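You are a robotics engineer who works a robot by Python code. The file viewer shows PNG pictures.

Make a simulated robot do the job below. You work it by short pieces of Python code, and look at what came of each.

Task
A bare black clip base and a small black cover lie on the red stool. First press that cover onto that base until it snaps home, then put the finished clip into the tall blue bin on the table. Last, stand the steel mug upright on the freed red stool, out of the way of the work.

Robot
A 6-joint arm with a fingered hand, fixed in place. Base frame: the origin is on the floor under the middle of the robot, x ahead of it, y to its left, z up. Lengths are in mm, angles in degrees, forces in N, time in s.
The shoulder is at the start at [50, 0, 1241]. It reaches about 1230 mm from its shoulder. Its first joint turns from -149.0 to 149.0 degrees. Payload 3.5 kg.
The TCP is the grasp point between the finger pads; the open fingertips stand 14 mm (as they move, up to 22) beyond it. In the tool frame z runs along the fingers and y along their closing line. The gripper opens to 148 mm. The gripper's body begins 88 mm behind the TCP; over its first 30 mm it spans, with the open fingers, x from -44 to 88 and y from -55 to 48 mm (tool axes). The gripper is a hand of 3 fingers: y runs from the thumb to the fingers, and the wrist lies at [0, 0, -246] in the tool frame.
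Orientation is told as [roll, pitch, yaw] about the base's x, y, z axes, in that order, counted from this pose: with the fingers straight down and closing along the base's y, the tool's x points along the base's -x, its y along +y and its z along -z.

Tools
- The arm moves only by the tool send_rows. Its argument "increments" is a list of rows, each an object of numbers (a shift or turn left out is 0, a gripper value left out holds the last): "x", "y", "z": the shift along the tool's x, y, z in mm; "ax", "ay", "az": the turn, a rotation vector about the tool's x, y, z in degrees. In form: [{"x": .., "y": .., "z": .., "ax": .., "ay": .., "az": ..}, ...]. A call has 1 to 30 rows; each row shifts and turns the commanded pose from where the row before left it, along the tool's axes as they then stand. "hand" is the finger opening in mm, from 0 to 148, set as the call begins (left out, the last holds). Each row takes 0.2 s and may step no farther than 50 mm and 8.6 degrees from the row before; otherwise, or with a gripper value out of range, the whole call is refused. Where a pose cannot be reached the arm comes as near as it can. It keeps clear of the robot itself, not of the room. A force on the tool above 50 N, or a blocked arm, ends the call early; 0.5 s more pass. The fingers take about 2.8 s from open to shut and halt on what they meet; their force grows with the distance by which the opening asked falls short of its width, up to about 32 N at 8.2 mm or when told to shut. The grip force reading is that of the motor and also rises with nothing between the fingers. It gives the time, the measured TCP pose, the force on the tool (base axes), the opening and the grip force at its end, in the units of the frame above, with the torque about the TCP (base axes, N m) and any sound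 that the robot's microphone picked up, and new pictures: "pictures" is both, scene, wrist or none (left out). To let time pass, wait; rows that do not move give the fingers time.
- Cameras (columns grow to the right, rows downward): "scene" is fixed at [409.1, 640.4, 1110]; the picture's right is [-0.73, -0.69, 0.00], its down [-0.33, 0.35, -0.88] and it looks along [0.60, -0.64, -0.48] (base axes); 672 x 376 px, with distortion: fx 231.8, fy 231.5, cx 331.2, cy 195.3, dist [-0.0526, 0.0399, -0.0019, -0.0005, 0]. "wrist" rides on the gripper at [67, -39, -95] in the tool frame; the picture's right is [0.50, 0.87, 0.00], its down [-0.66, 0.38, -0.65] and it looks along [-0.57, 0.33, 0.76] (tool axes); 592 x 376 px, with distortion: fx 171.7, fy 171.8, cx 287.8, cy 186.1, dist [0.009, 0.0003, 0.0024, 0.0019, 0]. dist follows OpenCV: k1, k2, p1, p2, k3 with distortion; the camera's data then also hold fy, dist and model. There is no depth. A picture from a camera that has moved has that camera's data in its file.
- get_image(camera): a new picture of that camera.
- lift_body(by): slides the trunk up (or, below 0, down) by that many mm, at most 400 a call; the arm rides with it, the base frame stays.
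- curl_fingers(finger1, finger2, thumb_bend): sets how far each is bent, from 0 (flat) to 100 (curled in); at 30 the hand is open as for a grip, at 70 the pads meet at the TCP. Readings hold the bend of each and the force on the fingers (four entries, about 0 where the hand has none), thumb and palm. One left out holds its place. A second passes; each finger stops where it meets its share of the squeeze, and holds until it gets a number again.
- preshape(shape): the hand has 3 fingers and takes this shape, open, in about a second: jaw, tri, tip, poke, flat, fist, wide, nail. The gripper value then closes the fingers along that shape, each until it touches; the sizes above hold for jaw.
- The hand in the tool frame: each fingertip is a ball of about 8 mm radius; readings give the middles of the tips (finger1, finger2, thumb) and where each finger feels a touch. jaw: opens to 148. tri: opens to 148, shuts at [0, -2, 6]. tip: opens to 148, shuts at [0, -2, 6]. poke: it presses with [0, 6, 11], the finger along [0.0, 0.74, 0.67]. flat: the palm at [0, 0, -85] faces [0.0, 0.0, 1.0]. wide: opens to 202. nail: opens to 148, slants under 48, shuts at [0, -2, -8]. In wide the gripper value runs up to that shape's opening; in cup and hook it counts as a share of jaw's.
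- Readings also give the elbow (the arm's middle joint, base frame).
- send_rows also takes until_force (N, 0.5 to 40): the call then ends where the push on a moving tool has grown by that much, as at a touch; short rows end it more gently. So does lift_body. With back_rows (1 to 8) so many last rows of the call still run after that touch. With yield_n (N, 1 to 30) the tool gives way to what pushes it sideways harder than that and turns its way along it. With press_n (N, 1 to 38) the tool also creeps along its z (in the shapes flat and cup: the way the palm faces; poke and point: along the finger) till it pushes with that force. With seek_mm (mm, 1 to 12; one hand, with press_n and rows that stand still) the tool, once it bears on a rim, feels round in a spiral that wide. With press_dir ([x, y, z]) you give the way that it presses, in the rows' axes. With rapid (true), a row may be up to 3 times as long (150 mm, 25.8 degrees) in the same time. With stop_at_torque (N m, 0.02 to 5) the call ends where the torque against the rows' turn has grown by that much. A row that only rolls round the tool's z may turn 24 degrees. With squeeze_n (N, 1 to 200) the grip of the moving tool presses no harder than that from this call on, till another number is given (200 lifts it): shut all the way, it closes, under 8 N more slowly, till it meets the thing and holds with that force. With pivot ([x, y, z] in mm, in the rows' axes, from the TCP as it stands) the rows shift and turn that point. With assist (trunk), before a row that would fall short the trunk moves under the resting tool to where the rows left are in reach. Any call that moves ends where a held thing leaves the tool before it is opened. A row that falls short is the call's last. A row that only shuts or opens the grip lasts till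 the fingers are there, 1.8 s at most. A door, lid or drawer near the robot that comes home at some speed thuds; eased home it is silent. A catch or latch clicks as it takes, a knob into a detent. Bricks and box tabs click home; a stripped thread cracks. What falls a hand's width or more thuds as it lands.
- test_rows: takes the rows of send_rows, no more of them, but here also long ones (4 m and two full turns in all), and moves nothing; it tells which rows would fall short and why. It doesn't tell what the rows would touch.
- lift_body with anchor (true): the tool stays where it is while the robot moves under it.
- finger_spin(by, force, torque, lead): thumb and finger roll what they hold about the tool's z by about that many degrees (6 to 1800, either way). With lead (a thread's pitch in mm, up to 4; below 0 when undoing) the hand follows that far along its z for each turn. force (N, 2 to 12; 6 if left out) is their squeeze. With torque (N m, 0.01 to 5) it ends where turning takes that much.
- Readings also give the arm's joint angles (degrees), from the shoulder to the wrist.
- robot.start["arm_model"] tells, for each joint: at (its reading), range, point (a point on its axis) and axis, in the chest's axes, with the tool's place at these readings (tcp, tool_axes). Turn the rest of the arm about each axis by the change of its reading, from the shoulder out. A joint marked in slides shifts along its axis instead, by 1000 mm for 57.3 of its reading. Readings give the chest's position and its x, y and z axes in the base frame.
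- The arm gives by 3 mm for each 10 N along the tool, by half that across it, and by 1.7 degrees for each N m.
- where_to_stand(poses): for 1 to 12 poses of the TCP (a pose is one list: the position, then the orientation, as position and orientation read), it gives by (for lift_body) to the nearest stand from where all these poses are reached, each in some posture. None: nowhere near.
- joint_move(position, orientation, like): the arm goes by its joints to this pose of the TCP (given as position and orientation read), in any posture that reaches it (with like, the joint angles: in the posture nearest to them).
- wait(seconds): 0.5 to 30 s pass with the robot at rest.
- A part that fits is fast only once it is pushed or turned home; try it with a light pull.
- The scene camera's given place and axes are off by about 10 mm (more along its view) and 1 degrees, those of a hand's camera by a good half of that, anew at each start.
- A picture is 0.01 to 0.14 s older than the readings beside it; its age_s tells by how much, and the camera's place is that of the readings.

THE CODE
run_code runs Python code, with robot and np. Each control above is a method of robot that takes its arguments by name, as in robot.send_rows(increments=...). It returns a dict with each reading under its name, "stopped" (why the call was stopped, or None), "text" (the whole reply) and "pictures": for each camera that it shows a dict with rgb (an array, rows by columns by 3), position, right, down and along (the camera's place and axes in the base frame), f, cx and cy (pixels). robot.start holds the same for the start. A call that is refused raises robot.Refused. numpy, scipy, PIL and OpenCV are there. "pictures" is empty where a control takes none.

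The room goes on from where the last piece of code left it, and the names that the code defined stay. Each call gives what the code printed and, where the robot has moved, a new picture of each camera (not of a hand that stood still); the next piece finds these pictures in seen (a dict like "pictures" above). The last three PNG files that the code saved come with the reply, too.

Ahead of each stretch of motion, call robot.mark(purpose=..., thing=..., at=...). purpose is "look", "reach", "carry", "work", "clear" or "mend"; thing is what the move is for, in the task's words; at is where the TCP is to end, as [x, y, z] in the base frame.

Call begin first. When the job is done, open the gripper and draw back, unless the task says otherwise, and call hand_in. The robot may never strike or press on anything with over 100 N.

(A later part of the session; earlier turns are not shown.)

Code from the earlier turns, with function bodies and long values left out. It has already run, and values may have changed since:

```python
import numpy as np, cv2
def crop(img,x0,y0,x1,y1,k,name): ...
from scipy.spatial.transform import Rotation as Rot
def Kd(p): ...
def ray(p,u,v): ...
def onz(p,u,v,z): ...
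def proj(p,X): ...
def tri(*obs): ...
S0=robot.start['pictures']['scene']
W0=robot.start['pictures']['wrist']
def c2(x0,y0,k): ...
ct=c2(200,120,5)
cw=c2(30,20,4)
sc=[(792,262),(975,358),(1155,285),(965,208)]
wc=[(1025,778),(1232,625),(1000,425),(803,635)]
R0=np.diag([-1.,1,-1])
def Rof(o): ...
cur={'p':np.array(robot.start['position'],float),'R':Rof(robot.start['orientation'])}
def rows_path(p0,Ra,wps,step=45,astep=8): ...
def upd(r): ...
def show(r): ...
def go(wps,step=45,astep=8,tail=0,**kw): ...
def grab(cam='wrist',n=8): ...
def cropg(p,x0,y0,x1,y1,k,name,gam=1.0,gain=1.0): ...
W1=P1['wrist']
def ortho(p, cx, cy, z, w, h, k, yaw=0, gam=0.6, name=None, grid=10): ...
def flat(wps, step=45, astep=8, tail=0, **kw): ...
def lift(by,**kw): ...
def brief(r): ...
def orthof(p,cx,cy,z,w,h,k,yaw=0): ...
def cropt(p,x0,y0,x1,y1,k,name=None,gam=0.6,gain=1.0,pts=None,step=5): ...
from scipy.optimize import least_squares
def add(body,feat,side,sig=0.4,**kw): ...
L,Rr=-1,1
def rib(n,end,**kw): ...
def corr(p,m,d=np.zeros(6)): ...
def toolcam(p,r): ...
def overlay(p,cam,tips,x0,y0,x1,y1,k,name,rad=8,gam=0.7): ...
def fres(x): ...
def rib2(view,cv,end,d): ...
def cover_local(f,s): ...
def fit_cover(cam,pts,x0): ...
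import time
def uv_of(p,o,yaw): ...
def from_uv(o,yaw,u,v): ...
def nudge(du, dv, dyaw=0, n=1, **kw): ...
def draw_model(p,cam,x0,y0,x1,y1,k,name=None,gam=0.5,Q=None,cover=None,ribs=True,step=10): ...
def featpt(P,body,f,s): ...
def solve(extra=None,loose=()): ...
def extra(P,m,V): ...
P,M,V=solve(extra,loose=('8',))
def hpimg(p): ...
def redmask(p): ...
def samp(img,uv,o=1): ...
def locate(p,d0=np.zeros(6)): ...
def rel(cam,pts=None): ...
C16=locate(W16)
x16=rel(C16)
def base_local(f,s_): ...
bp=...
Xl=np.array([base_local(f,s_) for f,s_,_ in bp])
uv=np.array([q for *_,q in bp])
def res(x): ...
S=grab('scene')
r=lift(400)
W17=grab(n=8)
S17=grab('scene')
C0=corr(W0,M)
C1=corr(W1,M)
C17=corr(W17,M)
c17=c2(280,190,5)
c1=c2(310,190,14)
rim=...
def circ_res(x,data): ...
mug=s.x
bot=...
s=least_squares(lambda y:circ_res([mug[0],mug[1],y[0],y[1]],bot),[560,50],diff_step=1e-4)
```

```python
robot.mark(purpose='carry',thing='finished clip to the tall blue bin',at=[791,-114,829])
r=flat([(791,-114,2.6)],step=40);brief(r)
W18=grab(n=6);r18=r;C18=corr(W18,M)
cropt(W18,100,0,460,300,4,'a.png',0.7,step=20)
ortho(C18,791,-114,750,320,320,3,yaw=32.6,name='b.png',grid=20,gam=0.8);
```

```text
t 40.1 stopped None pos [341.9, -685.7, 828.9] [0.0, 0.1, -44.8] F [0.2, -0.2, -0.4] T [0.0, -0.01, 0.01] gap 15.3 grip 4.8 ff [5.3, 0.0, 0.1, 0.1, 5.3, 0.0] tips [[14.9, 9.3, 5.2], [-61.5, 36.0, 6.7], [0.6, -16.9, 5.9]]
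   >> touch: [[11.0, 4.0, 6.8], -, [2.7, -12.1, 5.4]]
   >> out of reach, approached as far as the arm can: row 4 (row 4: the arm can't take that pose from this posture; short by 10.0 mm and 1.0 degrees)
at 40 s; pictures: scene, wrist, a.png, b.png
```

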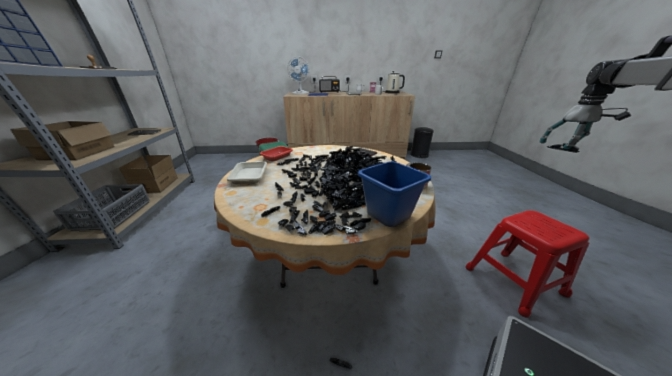

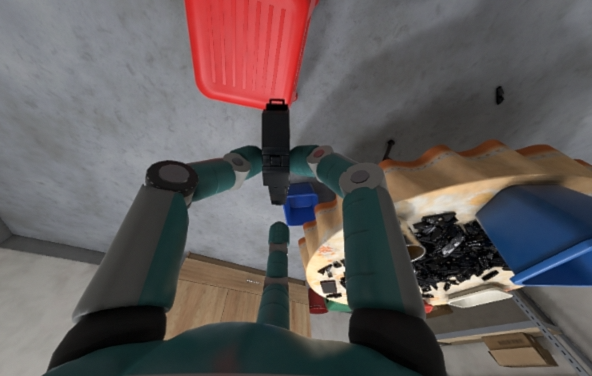

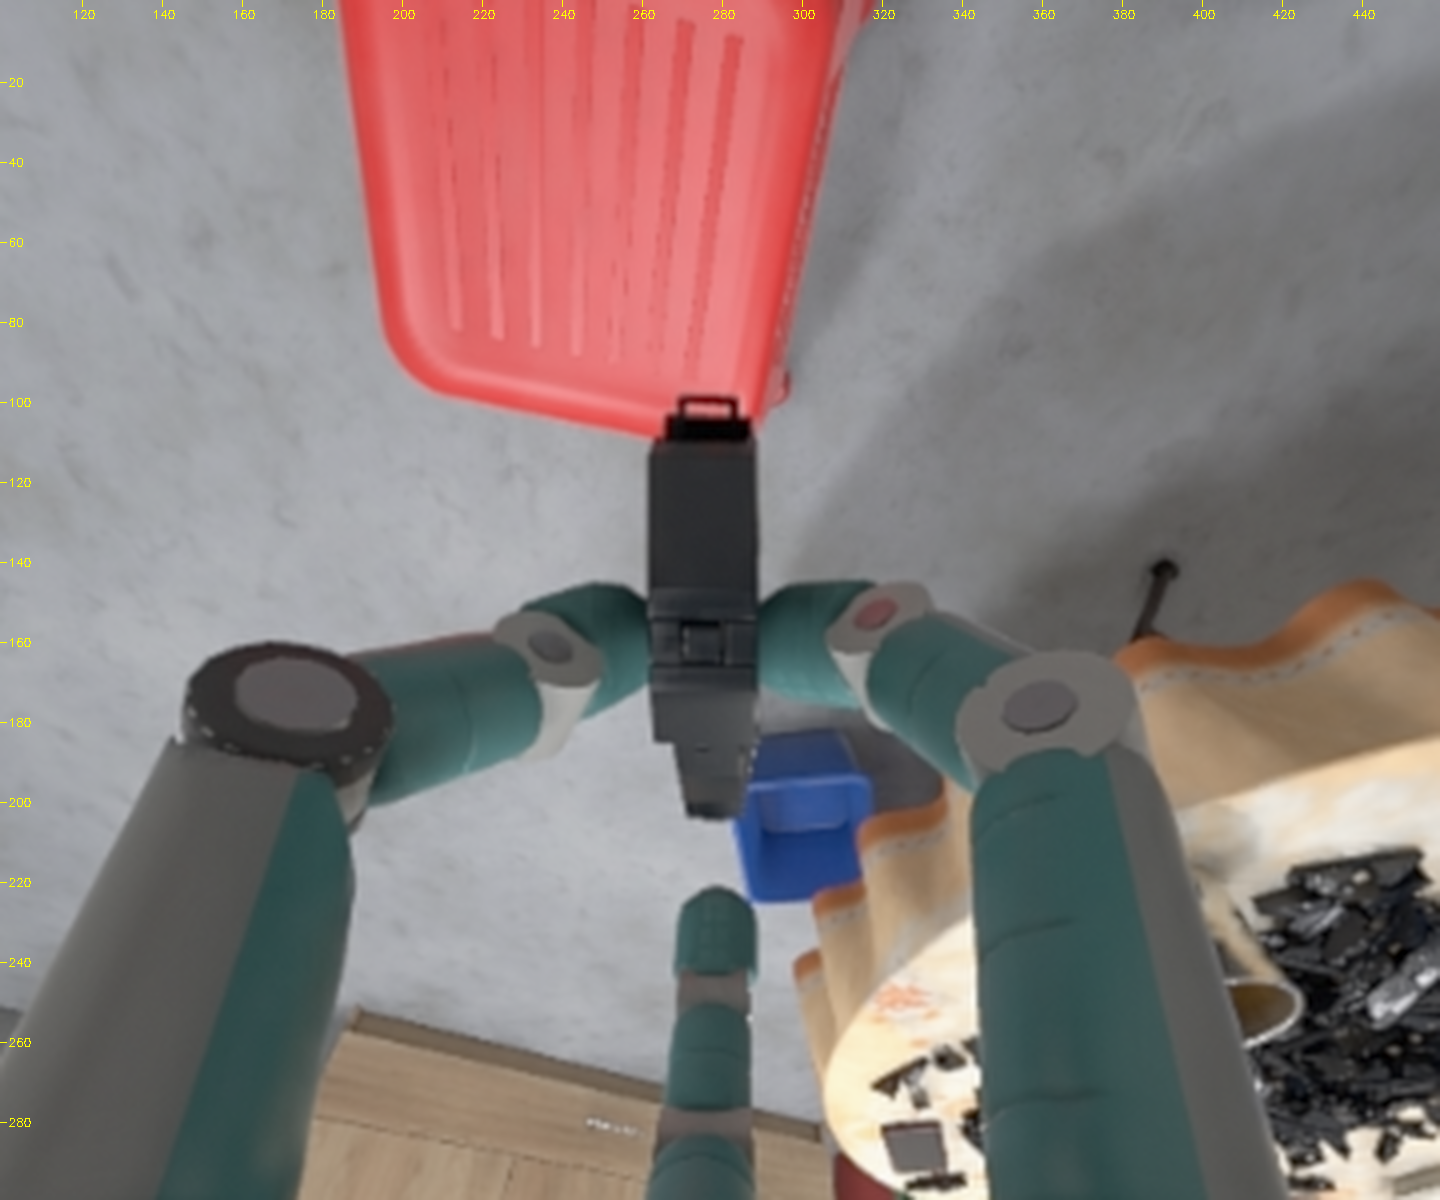

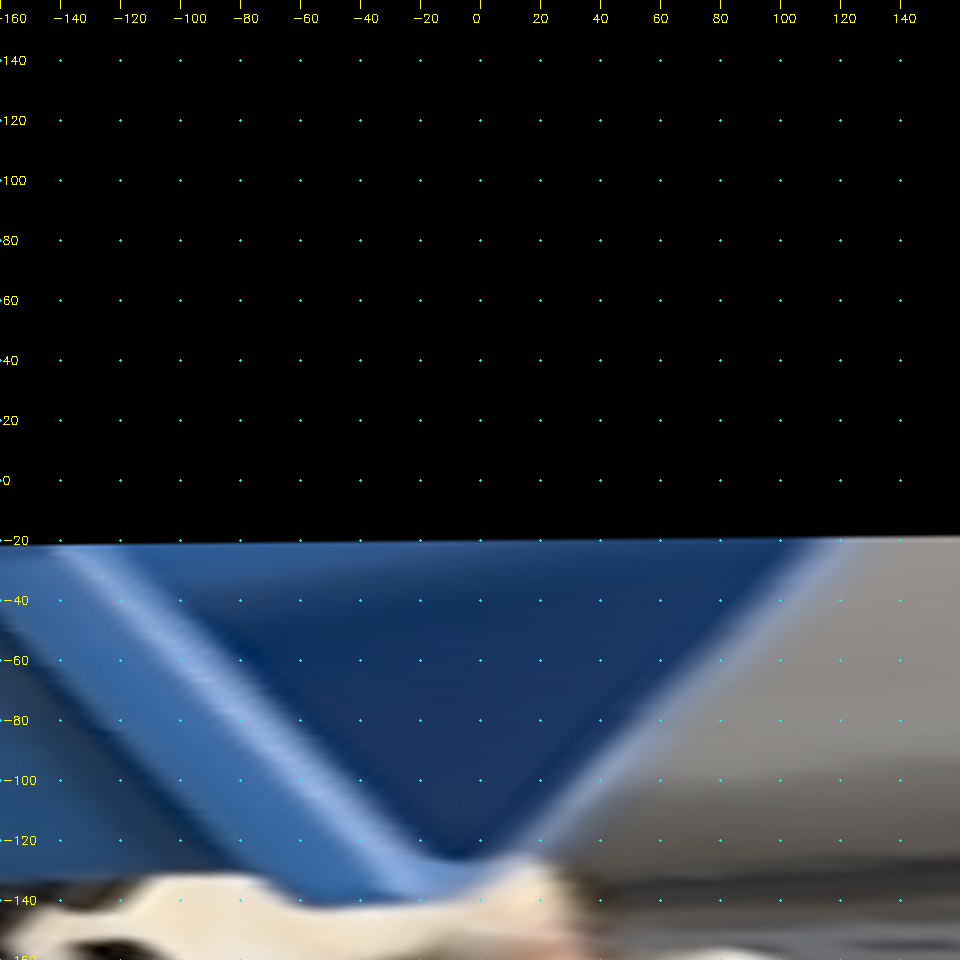

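```python
print(cur['r']['joint angles'])
def flatrows(wps,step=45,astep=8):
    p=cur['pm'].copy();yaw=cur['r']['orientation'][2]
    W=[((w[0],w[1],p[2]),(0,0,w[2]))+tuple(w[3:]) for w in wps]
    rows=rows_path(p,Rof((0,0,yaw)),W,step,astep)
    for q in rows:
        for k in ('z','ax','ay'): q.pop(k,None)
    return rows
def arc(x,y,yaw,step=40,astep=8):
    p=cur['pm'];y0=cur['r']['orientation'][2]
    r0,a0=np.hypot(p[0]-50,p[1]),np.arctan2(p[1],p[0]-50);r1,a1=np.hypot(x-50,y),np.arctan2(y,x-50)
    n=int(np.ceil(max(np.hypot(r1-r0,max(r0,r1)*(a1-a0))/step,abs(yaw-y0)/astep)))
    return [(50+(r0+(r1-r0)*t)*np.cos(a0+(a1-a0)*t),(r0+(r1-r0)*t)*np.sin(a0+(a1-a0)*t),y0+(yaw-y0)*t) for t in np.arange(1,n+1)/n]
for nm,rows in [('line40',flatrows([(791,-114,2.6)],40)),('line28',flatrows([(791,-114,2.6)],28)),('arc',flatrows(arc(791,-114,2.6),49))]:
    print(nm,len(rows),robot.test_rows(increments=rows)['text'])
```

```text
[66.9, 0.0, 8.7, 8.7, 0.0, -90.0, -112.2]
line40 19 would fall short: row 4 (row 4: the arm can't take that pose from this posture; short by 19.0 mm and 1.0 degrees; no clear posture reaches the last pose from here; with assist the robot looks for a place from which the rows are in reach)
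fingertips at the last pose, as now bent (base frame): [[776.0, -104.0, 820.0], [850.0, -74.0, 819.0], [792.0, -130.0, 819.0]]
line28 26 would fall short: row 4 (row 4: the arm can't take that pose from this posture; short by 10.0 mm and 1.0 degrees; no clear posture reaches the last pose from here; with assist the robot looks for a place from which the rows are in reach)
fingertips at the last pose, as now bent (base frame): [[776.0, -104.0, 820.0], [850.0, -74.0, 819.0], [792.0, -129.0, 819.0]]
arc 20 would fall short: row 4 (row 4: the arm can't take that pose from this posture; short by 18.0 mm and 1.0 degrees; no clear posture reaches the last pose from here; with assist the robot looks for a place from which the rows are in reach)
fingertips at the last pose, as now bent (base frame): [[775.0, -104.0, 820.0], [850.0, -74.0, 819.0], [791.0, -129.0, 819.0]]
at 40 s; pictures: scene, wrist
```

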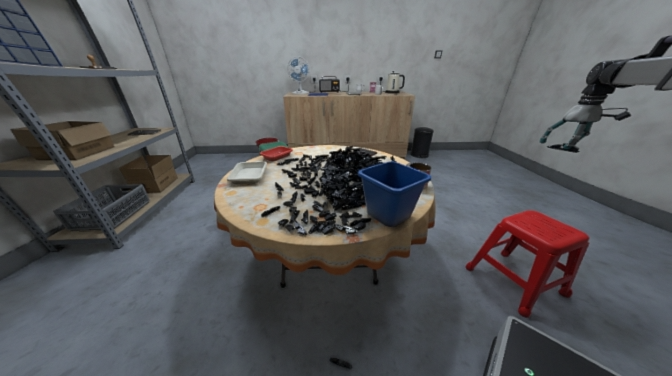

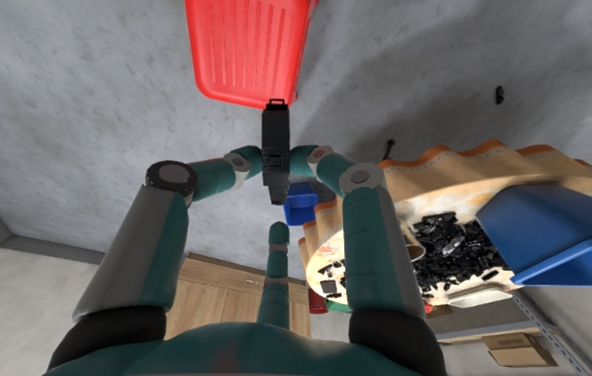

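```python
import re,ast
def tips_after(rows):
    t=robot.test_rows(increments=rows)['text']
    return np.array(ast.literal_eval(re.search(r'base frame\): (\[\[.*\]\])',t).group(1))).mean(0)
def cmd_pose():
    a=tips_after([dict(x=0)]);ex=(tips_after([dict(x=3500)])-a)/3500;ey=(tips_after([dict(y=3500)])-a)/3500
    R=np.stack([ex,ey,np.cross(ex,ey)],1);u_,_,vt=np.linalg.svd(R);R=u_@vt
    p=a-R@np.mean(cur['r']['fingertips'],0)
    return p,R
pc,Rc=cmd_pose();print(pc,np.round(Rot.from_matrix(Rc@R0).as_euler('xyz',degrees=True),2).tolist(),cur['pm'])
def level_rows(wps,step=45,astep=8,z=None):
    pc,Rc=cmd_pose()
    return rows_path(pc,Rc,[((w[0],w[1],pc[2] if z is None else z),(0,0,w[2])) for w in wps],step,astep)
rows=level_rows([(791,-114,2.6)],40);print(len(rows),robot.test_rows(increments=rows)['text'])
```

```text
Traceback (most recent call last):
  File "code40", line 11, in <module>
    pc,Rc=cmd_pose();print(pc,np.round(Rot.from_matrix(Rc@R0).as_euler('xyz',degrees=True),2).tolist(),cur['pm'])
          ~~~~~~~~^^
  File "code40", line 7, in cmd_pose
    a=tips_after([dict(x=0)]);ex=(tips_after([dict(x=3500)])-a)/3500;ey=(tips_after([dict(y=3500)])-a)/3500
                                  ~~~~~~~~~~^^^^^^^^^^^^^^^^
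  File "code40", line 4, in tips_after
    t=robot.test_rows(increments=rows)['text']
      ~~~~~~~~~~~~~~~^^^^^^^^^^^^^^^^^
Refused: 3500 is not a number from -1500 to 1500
at 40 s; pictures: scene, wrist
```

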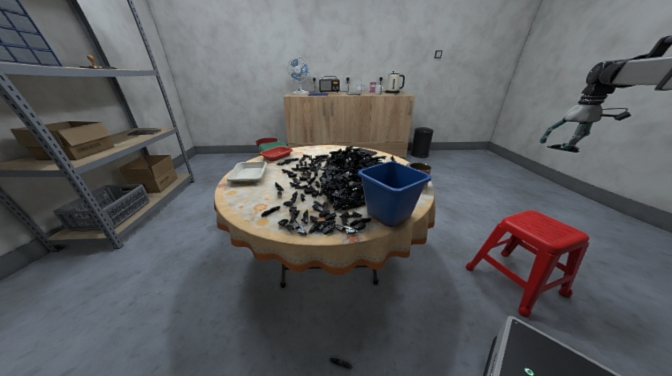

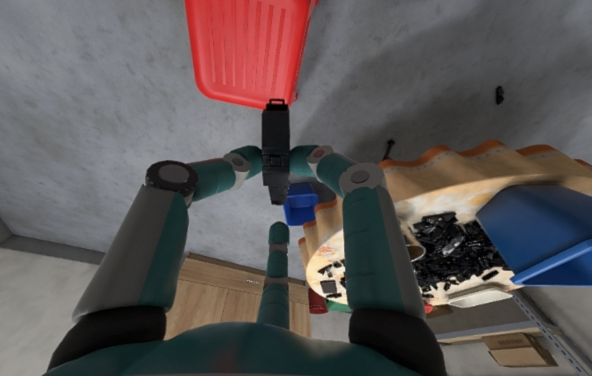

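```python
def cmd_pose():
    a=tips_after([dict(x=0)]);ex=(tips_after([dict(x=1400)])-a)/1400;ey=(tips_after([dict(y=1400)])-a)/1400
    R=np.stack([ex,ey,np.cross(ex,ey)],1);u_,_,vt=np.linalg.svd(R);R=u_@vt
    p=a-R@np.mean(cur['r']['fingertips'],0)
    return p,R
pc,Rc=cmd_pose();print(pc,np.round(Rot.from_matrix(Rc@R0).as_euler('xyz',degrees=True),2).tolist(),cur['pm'])
for z in (None,828,829,830):
    rows=level_rows([(791,-114,2.6)],40,z=z);print(z,len(rows),robot.test_rows(increments=rows)['text'])
```

```text
[ 340.1 -683.5  826.3] [-0.12, 0.04, -44.9] [ 341.9 -685.7  828.9]
Traceback (most recent call last):
  File "code41", line 9, in <module>
    rows=level_rows([(791,-114,2.6)],40,z=z);print(z,len(rows),robot.test_rows(increments=rows)['text'])
         ^^^^^^^^^^
NameError: name 'level_rows' is not defined
at 40 s; pictures: scene, wrist
```

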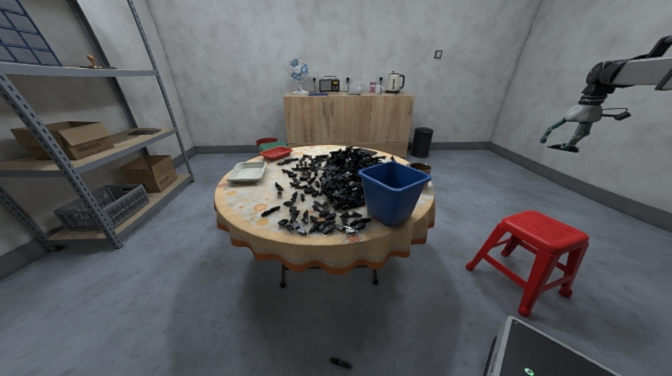

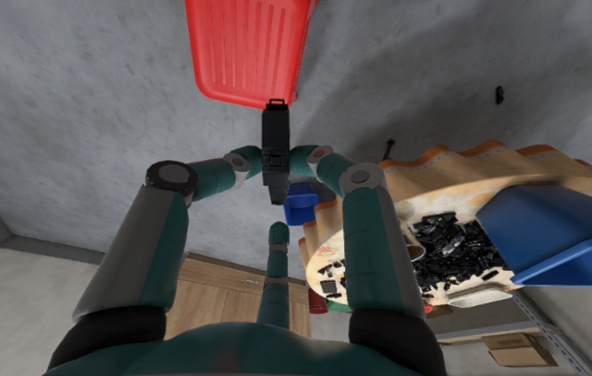

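```python
def level_rows(wps,step=45,astep=8,z=None):
    pc,Rc=cmd_pose()
    if z is None: z=cur['r']['chest position'][2]-246.0
    rows=rows_path(np.r_[pc[:2],z],Rc,[((w[0],w[1],z),(0,0,w[2])) for w in wps],step,astep)
    rows[0]['z']+=float(pc[2]-z)
    return rows
print(cur['r']['chest position'])
rows=level_rows([(791,-114,2.6)],40);print(len(rows),rows[0],robot.test_rows(increments=rows)['text'])
```

```text
[-0.3, -0.0, 1075.2]
19 {'x': 4.352800588123567, 'y': 37.98288950062823, 'z': -2.980390748258898, 'ax': -0.005194255152021027, 'ay': -0.004707669669866301, 'az': -2.500185362137009} would fall short: row 1, 5, 14 (row 1: the arm can't take that pose from this posture; short by 10.0 mm and 1.0 degrees; another posture of the arm reaches the last pose; with assist the robot looks for a place from which the rows are in reach)
fingertips at the last pose, as now bent (base frame): [[776.0, -105.0, 825.0], [850.0, -75.0, 824.0], [792.0, -131.0, 823.0]]
at 40 s; pictures: scene, wrist
```

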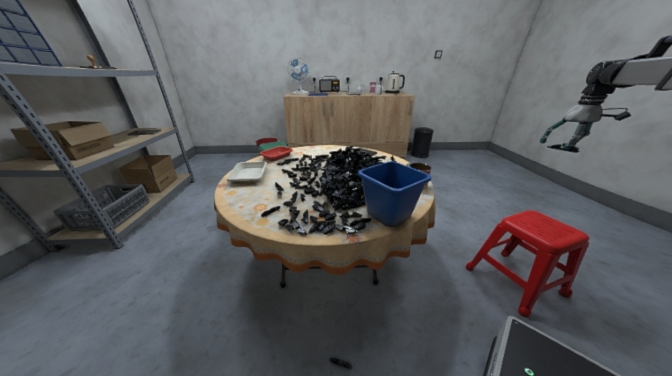

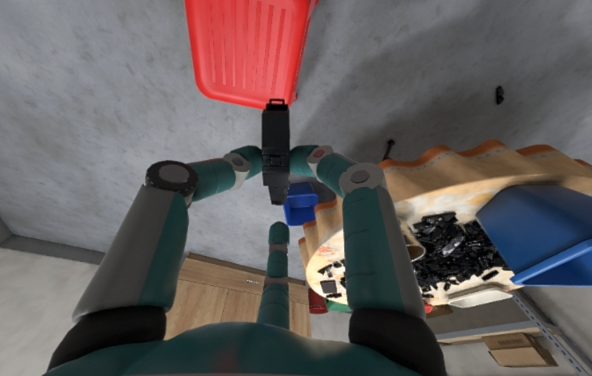

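```python
for dz in (-6,-5,-4,-3,-2,-1,0,1,2,3,4,5):
    print(dz,robot.test_rows(increments=[dict(z=dz)])['text'][:110].split('\n')[0])
pc,Rc=cmd_pose()
for dz in (-2,-1,0,1,2):
    z=pc[2]+dz
    rows=rows_path(np.r_[pc[:2],z],Rc,[((791,-114,z),(0,0,2.6))],40);rows[0]['z']-=dz
    print('up',dz,robot.test_rows(increments=rows)['text'][:150].split('\n')[0])
```

```text
-6 would fall short: row 1 (row 1: the arm can't take that pose from this posture; short by 5.0 mm and 0.0 degree
-5 would fall short: row 1 (row 1: the arm can't take that pose from this posture; short by 4.0 mm and 0.0 degree
-4 would fall short: row 1 (row 1: the arm can't take that pose from this posture; short by 3.0 mm and 0.0 degree
-3 every row is in reach
-2 every row is in reach
-1 every row is in reach
0 every row is in reach
1 every row is in reach
2 every row is in reach
3 would fall short: row 1 (row 1: the arm can't take that pose from this posture; short by 4.0 mm and 0.0 degree
4 would fall short: row 1 (row 1: the arm can't take that pose from this posture; short by 5.0 mm and 0.0 degree
5 would fall short: row 1 (row 1: the arm can't take that pose from this posture; short by 6.0 mm and 0.0 degree
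up -2 would fall short: row 2, 5, 14 (row 2: the arm can't take that pose from this posture; short by 10.0 mm and 1.0 degrees; no clear posture reaches the 
up -1 would fall short: row 3, 16 (row 3: the arm can't take that pose from this posture; short by 20.0 mm and 1.0 degrees; no clear posture reaches the las
up 0 would fall short: row 5, 14 (row 5: the arm can't take that pose from this posture; short by 39.0 mm and 3.0 degrees; no clear posture reaches the las
up 1 would fall short: row 5, 14 (row 5: the arm can't take that pose from this posture; short by 10.0 mm and 1.0 degrees; no clear posture reaches the las
up 2 would fall short: row 16 (row 16: the arm can't take that pose from this posture; short by 20.0 mm and 1.0 degrees; another posture of the arm reaches
at 40 s; pictures: scene, wrist
```

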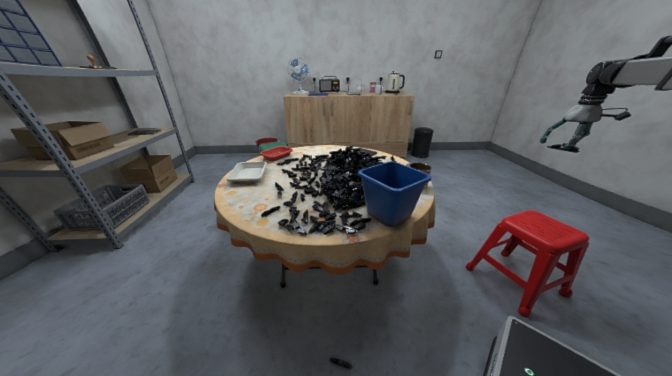

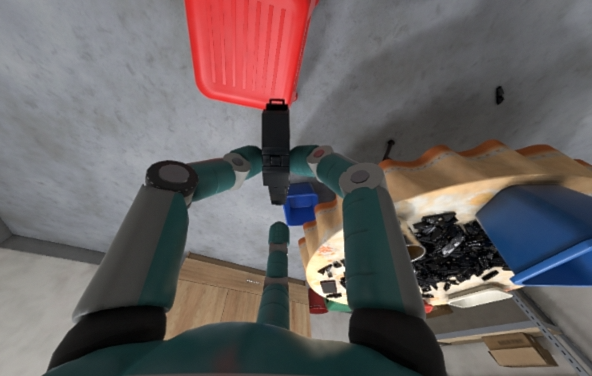

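```python
def plan(wps,step=49,astep=8,verbose=True):
    pc,Rc=cmd_pose()
    ok=[dz for dz in np.arange(-6,6.1,0.5) if robot.test_rows(increments=[dict(z=float(-dz))])['text'].startswith('every')]
    mid=(ok[0]+ok[-1])/2 if ok else 0
    for d in (0,.2,-.2,.4,-.4,.6,-.6,.1,-.1,.3,-.3,.9,-.9):
        z=pc[2]+mid+d
        rows=rows_path(np.r_[pc[:2],z],Rc,[((w[0],w[1],z),(0,0,w[2])) for w in wps],step,astep);rows[0]['z']-=float(mid+d)
        t=robot.test_rows(increments=rows)['text']
        if verbose: print(round(mid+d,2),len(rows),t[:60].split('\n')[0])
        if t.startswith('every'): return rows
rows=plan(arc(791,-114,2.6))
```

```text
0.75 20 would fall short: row 5, 14 (row 5: the arm can't take that 
0.95 20 would fall short: row 5, 14 (row 5: the arm can't take that 
0.55 20 would fall short: row 5, 14 (row 5: the arm can't take that 
1.15 20 would fall short: row 5, 14 (row 5: the arm can't take that 
0.35 20 would fall short: row 5, 14 (row 5: the arm can't take that 
1.35 20 would fall short: row 5, 14 (row 5: the arm can't take that 
0.15 20 would fall short: row 5, 14 (row 5: the arm can't take that 
0.85 20 would fall short: row 5, 14 (row 5: the arm can't take that 
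0.65 20 would fall short: row 5, 14 (row 5: the arm can't take that 
1.05 20 would fall short: row 5, 14 (row 5: the arm can't take that 
0.45 20 would fall short: row 5, 14 (row 5: the arm can't take that 
1.65 20 every row is in reach
at 40 s; pictures: scene, wrist
```

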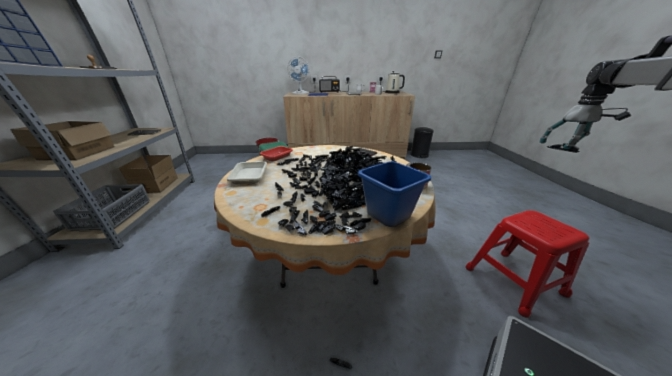

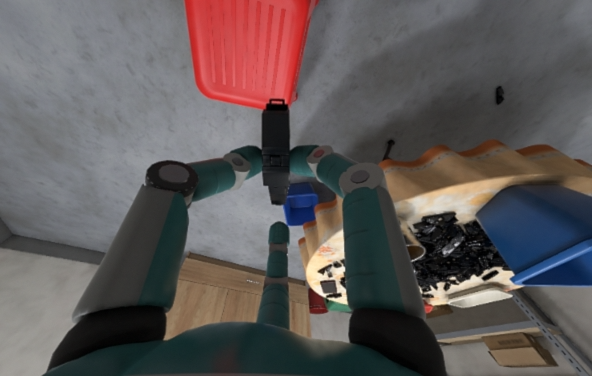

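```python
robot.mark(purpose='carry',thing='finished clip to the tall blue bin',at=[791,-114,829])
r=upd(robot.send_rows(increments=rows));brief(r)
W18=grab(n=6);r18=r;C18=corr(W18,M)
cropt(W18,100,0,460,300,4,'a.png',0.7,step=20)
ortho(C18,791,-114,750,320,320,3,yaw=32.6,name='b.png',grid=20,gam=0.8);
```

```text
t 40.7 stopped None pos [361.1, -677.8, 829.0] [0.0, 0.0, -43.7] F [-0.1, 0.0, -0.1] T [0.01, 0.01, 0.03] gap 15.3 grip 5.8 ff [5.3, 0.0, 0.0, 0.1, 5.2, 0.1] tips [[14.9, 9.3, 5.2], [-61.5, 36.0, 6.7], [0.6, -16.9, 5.9]]
   >> touch: [[11.6, 3.5, 6.0], -, [2.8, -12.1, 5.6]]
   >> out of reach, approached as far as the arm can: row 1 (row 1: the arm can't take that pose from this posture; short by 20.0 mm and 1.0 degrees)
at 41 s; pictures: scene, wrist, a.png, b.png
```

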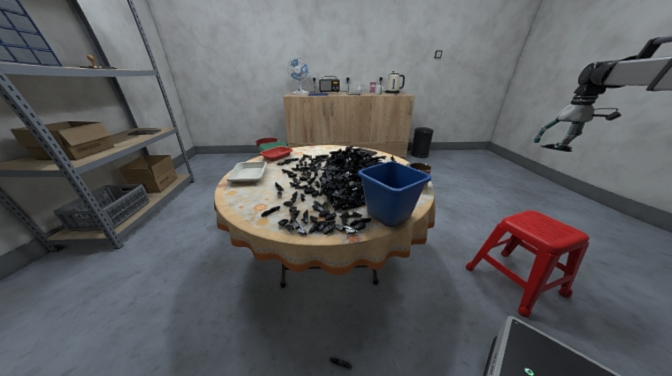

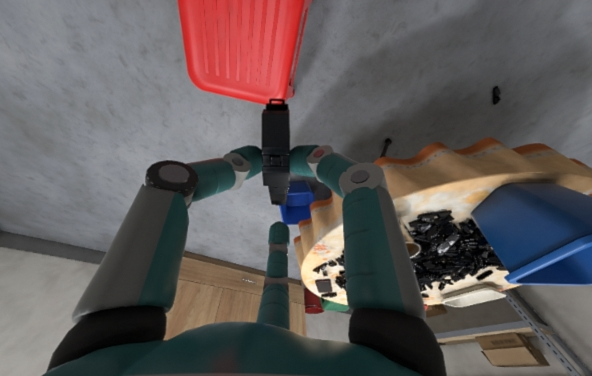

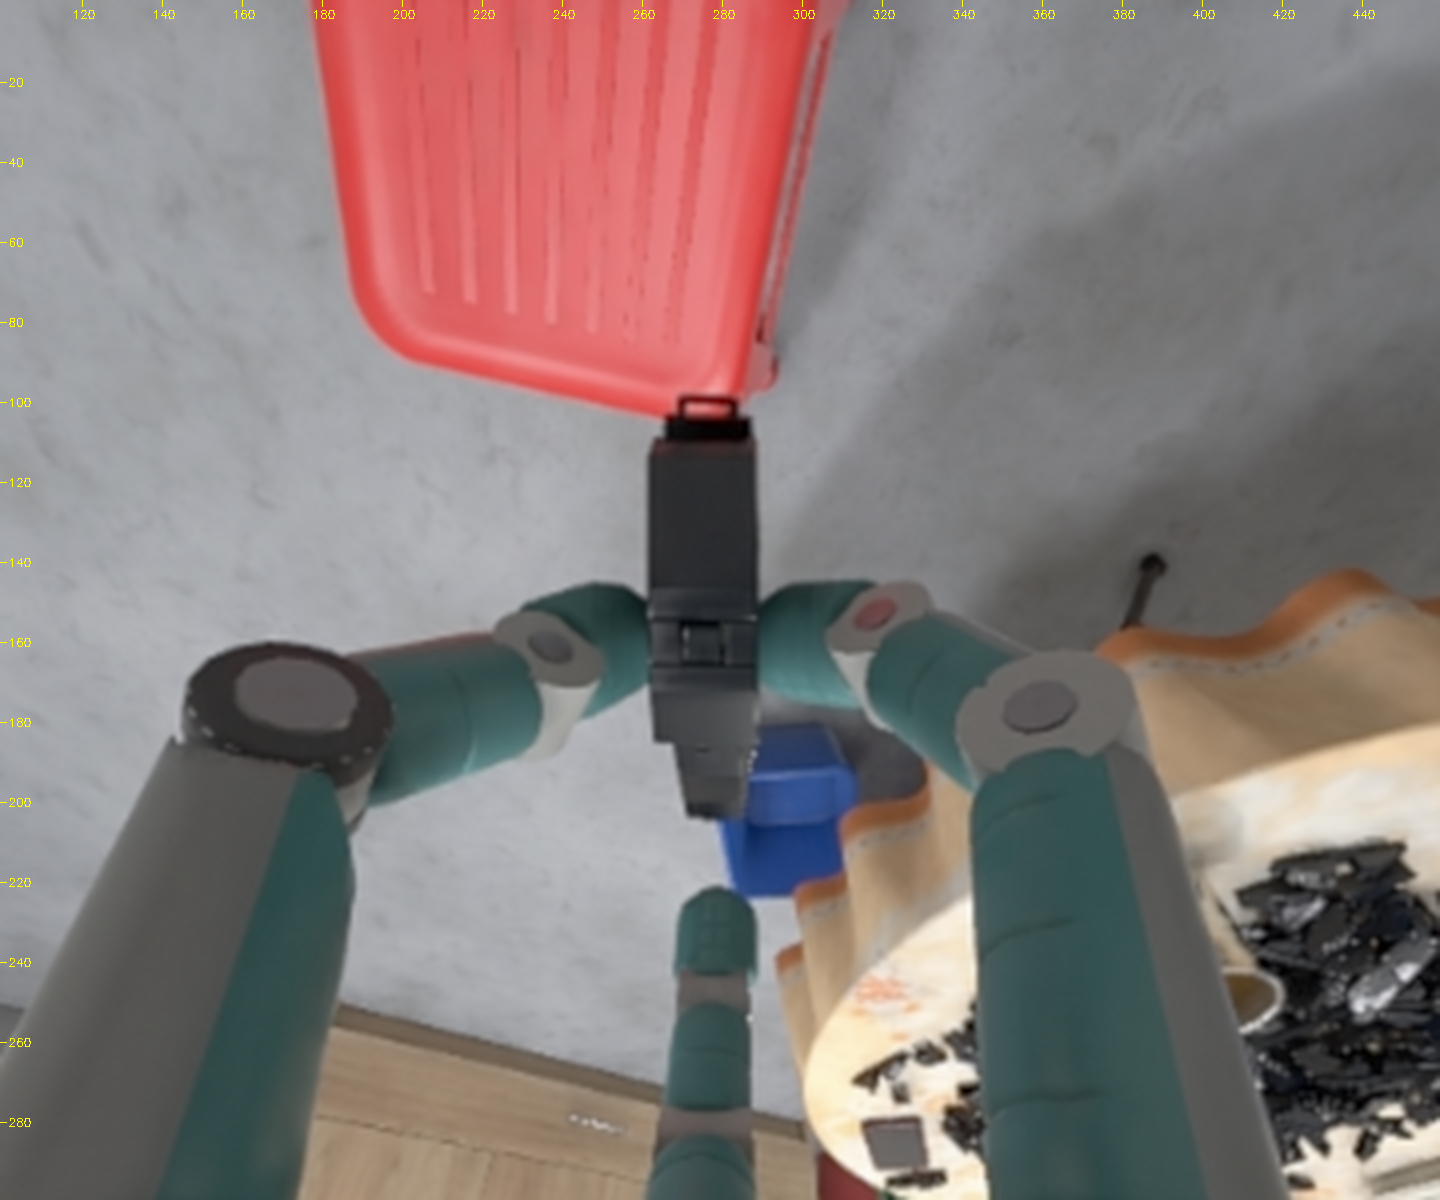

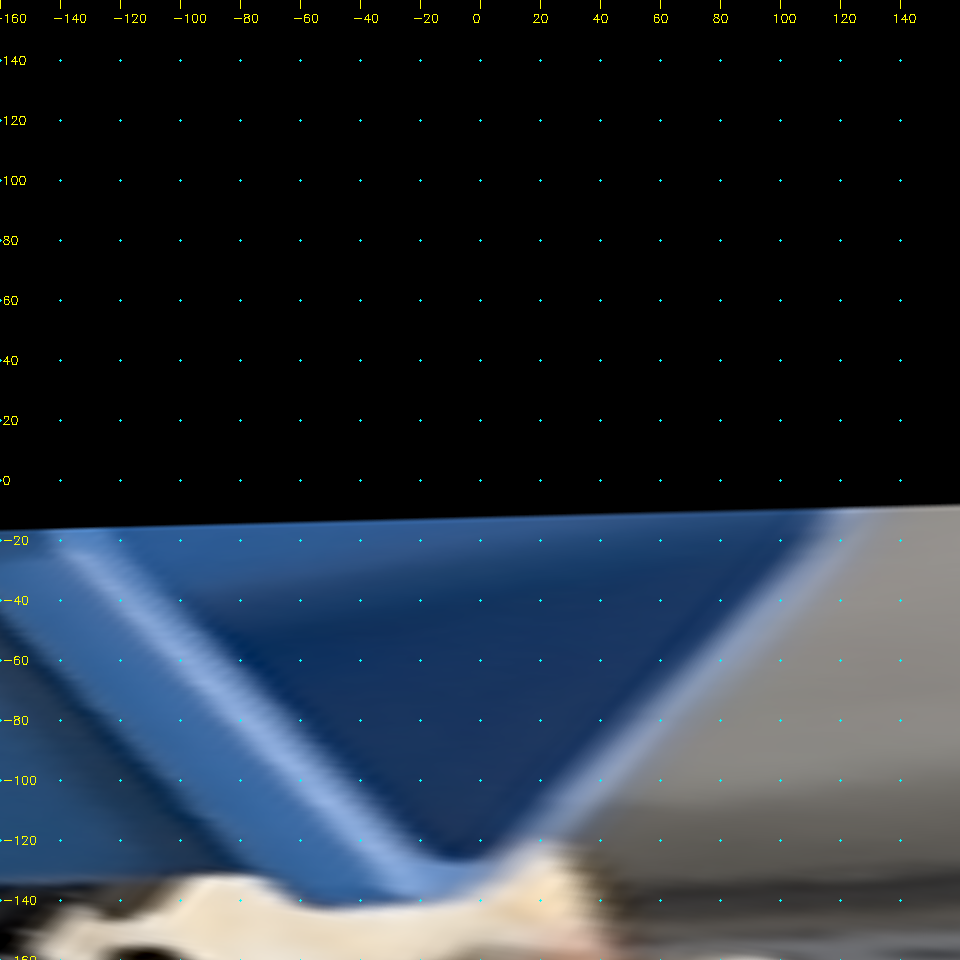

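```python
robot.mark(purpose='carry',thing='finished clip to the tall blue bin',at=[791,-114,829])
pc,Rc=cmd_pose();print(pc,cur['r']['joint angles'])
try:
    r=upd(robot.joint_move(position=[791,-114,828.6],orientation=[0,0,2.6],like=[8.7,0,8.9,8.9,0,-90,-101.3]));brief(r);print(r['joint angles'],r['chest position'])
    W18=grab(n=6);r18=r;C18=corr(W18,M)
    cropt(W18,100,0,460,300,4,'a.png',0.7,step=20)
    ortho(C18,791,-114,750,320,320,3,yaw=32.6,name='b.png',grid=20,gam=0.8);
except robot.Refused as e: print('refused',e)
```

```text
[ 357.7 -677.3  824.6] [65.3, 0.0, 8.8, 8.8, 0.0, -90.0, -111.5]
t 44.6 stopped None pos [791.2, -114.3, 829.4] [0.0, -0.3, 2.6] F [0.1, 0.7, -1.0] T [0.01, -0.02, -0.01] gap 15.5 grip 4.4 ff [5.1, 0.0, 0.1, 0.1, 5.0, 0.0] tips [[14.9, 9.3, 5.2], [-61.5, 36.0, 6.7], [0.6, -16.9, 5.9]]
   >> touch: [[11.8, 4.3, 5.5], -, [3.5, -11.1, 5.3]]
[8.8, 0.0, 8.8, 8.8, 0.0, -89.8, -101.4] [-0.3, 0.1, 1075.2]
at 45 s; pictures: scene, wrist, a.png, b.png
```

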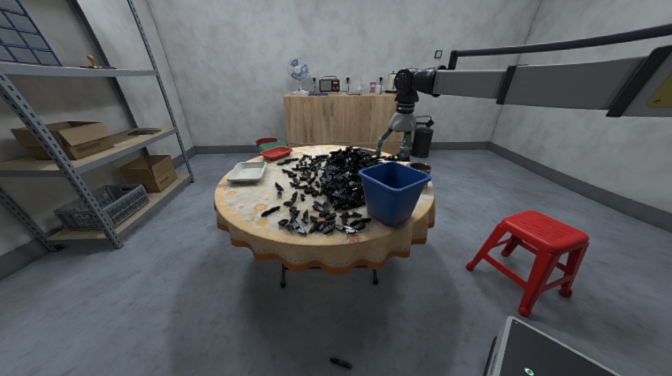

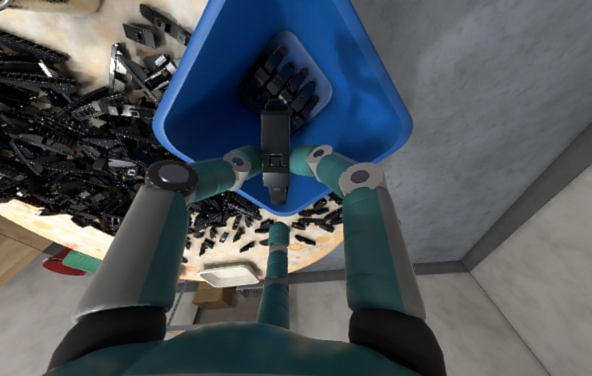

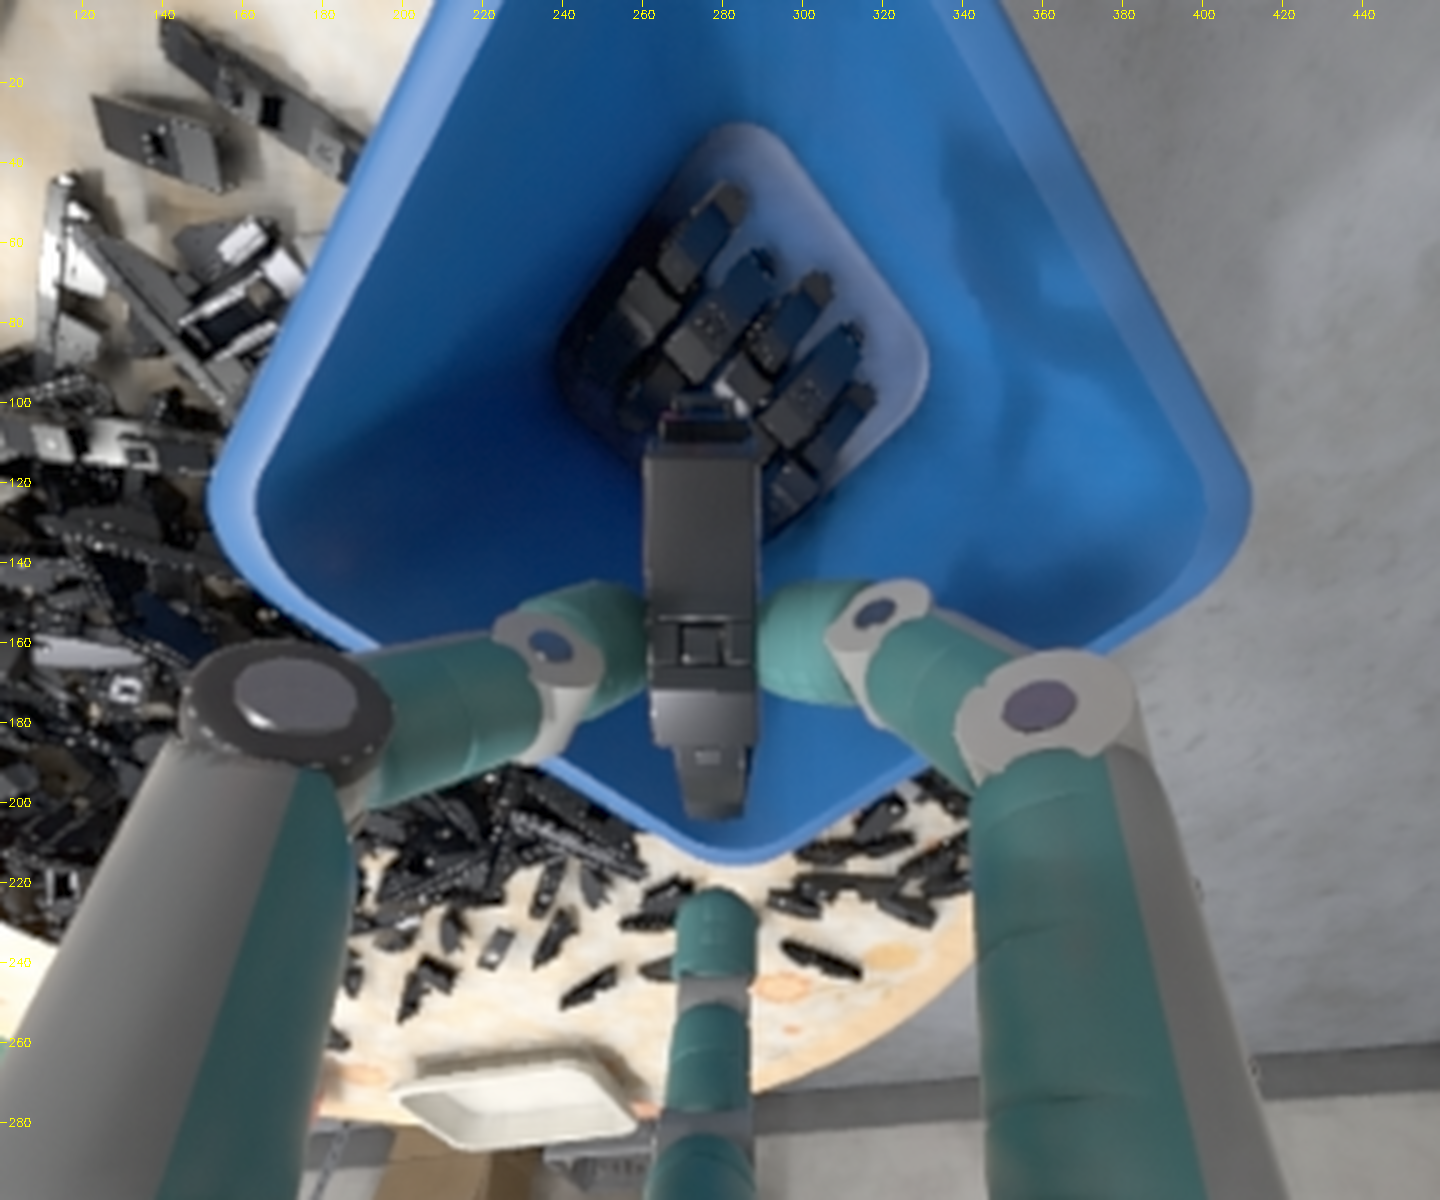

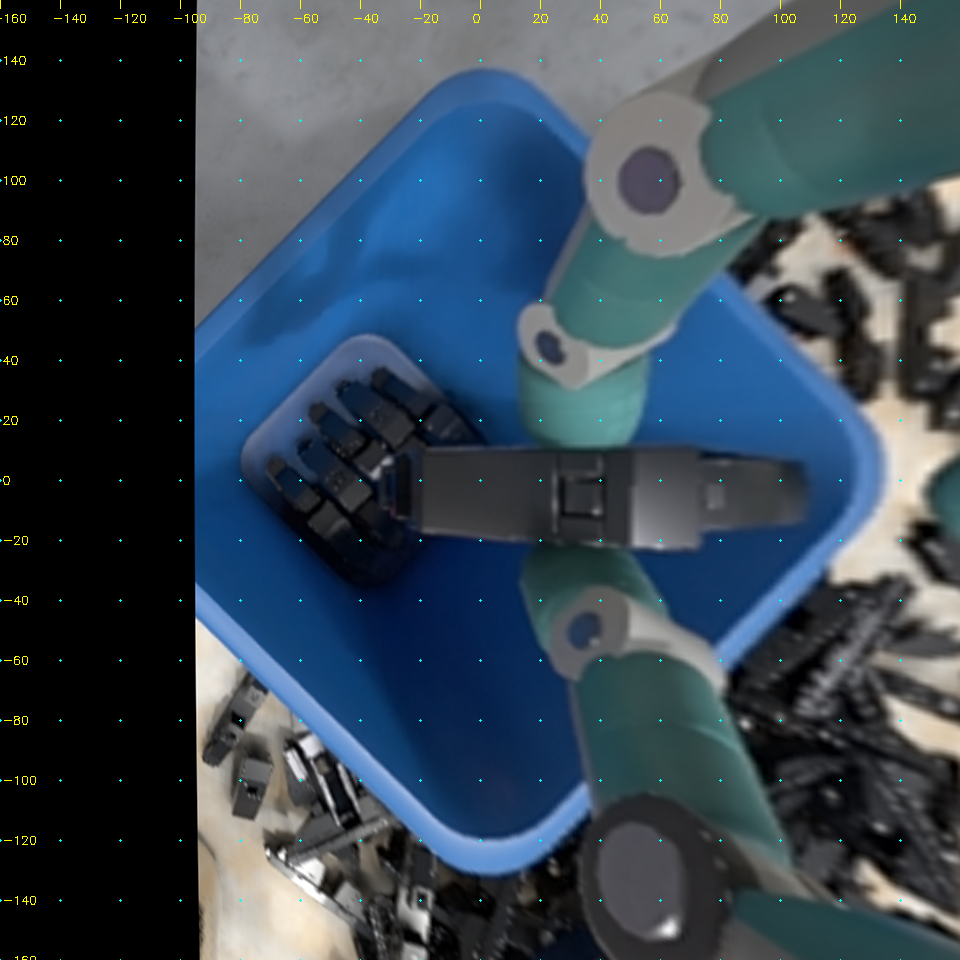

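```python
robot.mark(purpose='carry',thing='finished clip into the tall blue bin',at=[791,-114,654])
r=lift(-175);brief(r)
W19=grab(n=6);r19=r;C19=corr(W19,M)
cropt(W19,160,30,410,270,5,'a.png',0.55,step=20);
```

```text
t 47.0 stopped None pos [791.1, -113.3, 653.7] [0.1, -0.2, 2.8] F [-0.1, -0.4, 0.0] T [0.02, 0.02, 0.01] gap 15.5 grip 5.4 ff [5.0, 0.0, 0.1, 0.0, 5.0, 0.0] tips [[14.9, 9.3, 5.2], [-61.5, 36.0, 6.7], [0.6, -16.9, 5.9]]
   >> touch: [[12.3, 4.1, 5.9], -, [3.1, -12.0, 6.2]]
at 47 s; pictures: scene, wrist, a.png
```

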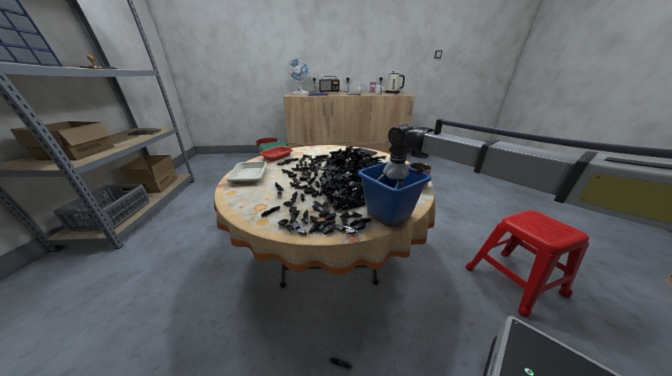

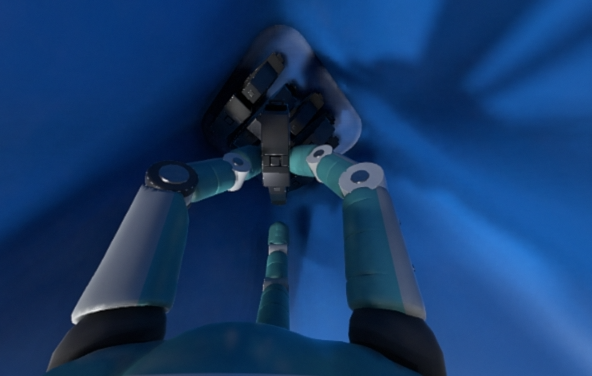

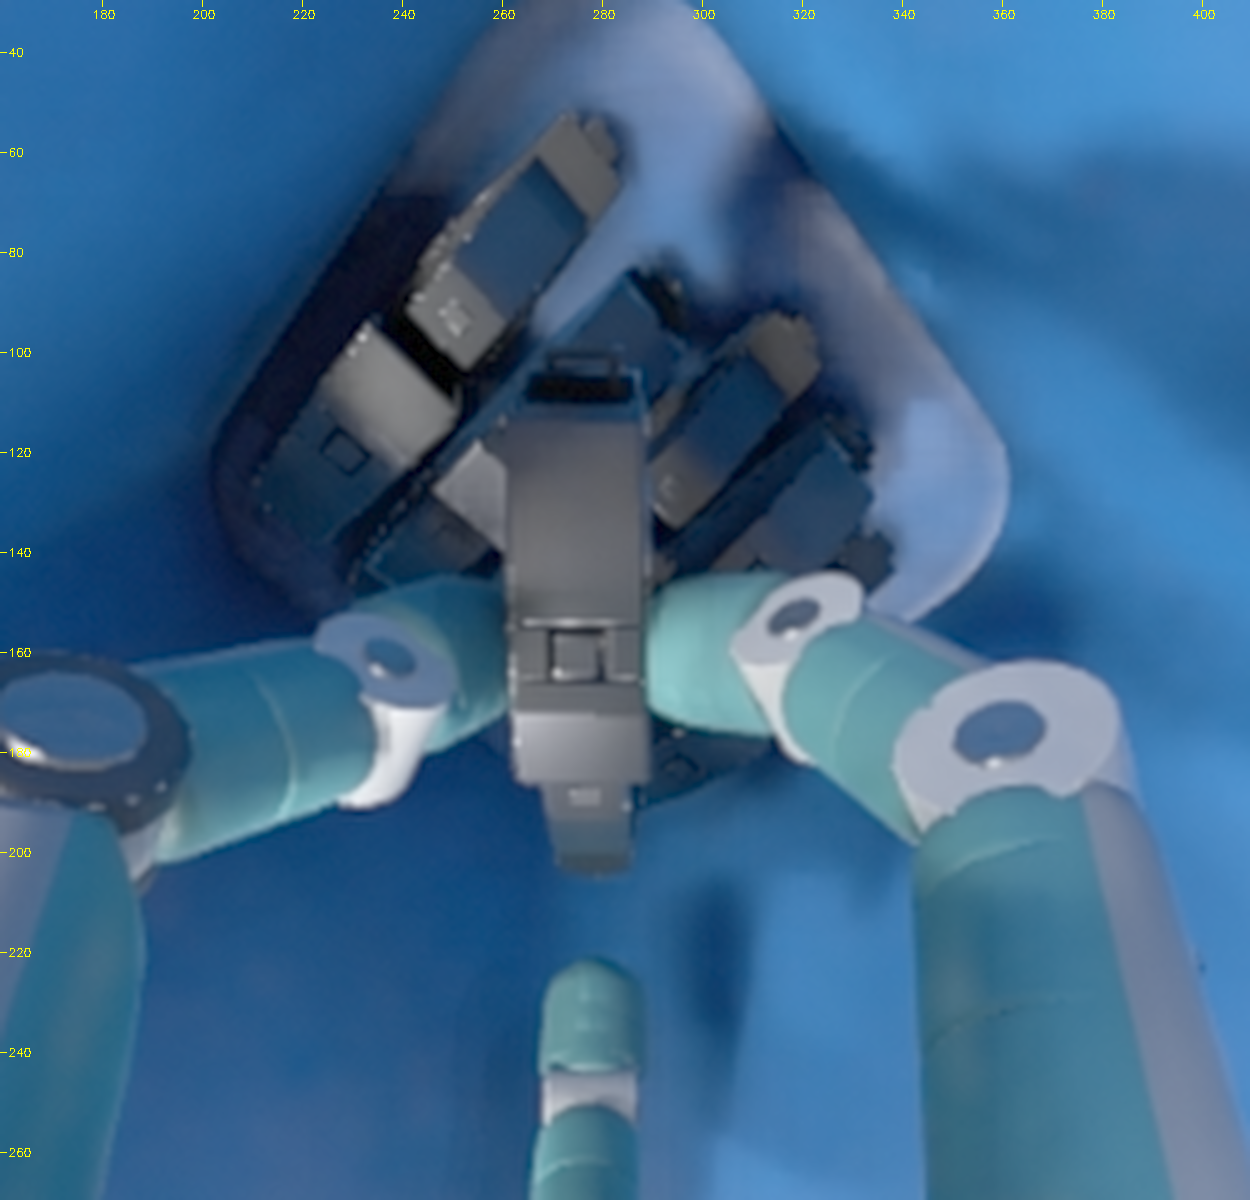

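```python
robot.mark(purpose='clear',thing='finished clip',at=[791,-114,800])
r=upd(robot.curl_fingers(finger1=57,thumb_bend=57));brief(r)
time.sleep(0.3)
W20=grab(n=5)
cropt(W20,160,30,410,270,5,'a.png',0.55,step=20);
r=lift(146);brief(r)
W21=grab(n=6);r21=r
cropt(W21,200,10,370,170,7,'b.png',0.55,step=20);
```

```text
t 48.1 stopped None pos [791.6, -114.6, 653.5] [0.1, -0.2, 2.8] F [-0.1, 0.5, -1.0] T [0.01, 0.01, 0.01] gap 44.5 grip 0.0 ff [0.0, 0.0, 0.0, 0.0, 0.0, 0.1] tips [[30.3, 17.2, 6.8], [-61.5, 36.0, 6.7], [-0.3, -35.9, 6.2]]
   >> mean force: [-0.24, -0.05, 0.18]
t 50.1 stopped None pos [790.7, -113.6, 800.8] [0.1, -0.1, 2.8] F [0.9, 1.4, -0.2] T [-0.02, 0.0, -0.05] gap 44.2 grip 0.0 ff [0.1, 0.0, 0.1, 0.1, 0.1, 0.1] tips [[30.3, 17.2, 6.8], [-61.5, 36.0, 6.7], [0.3, -34.1, 6.1]]
at 50 s; pictures: scene, wrist, a.png, b.png
```

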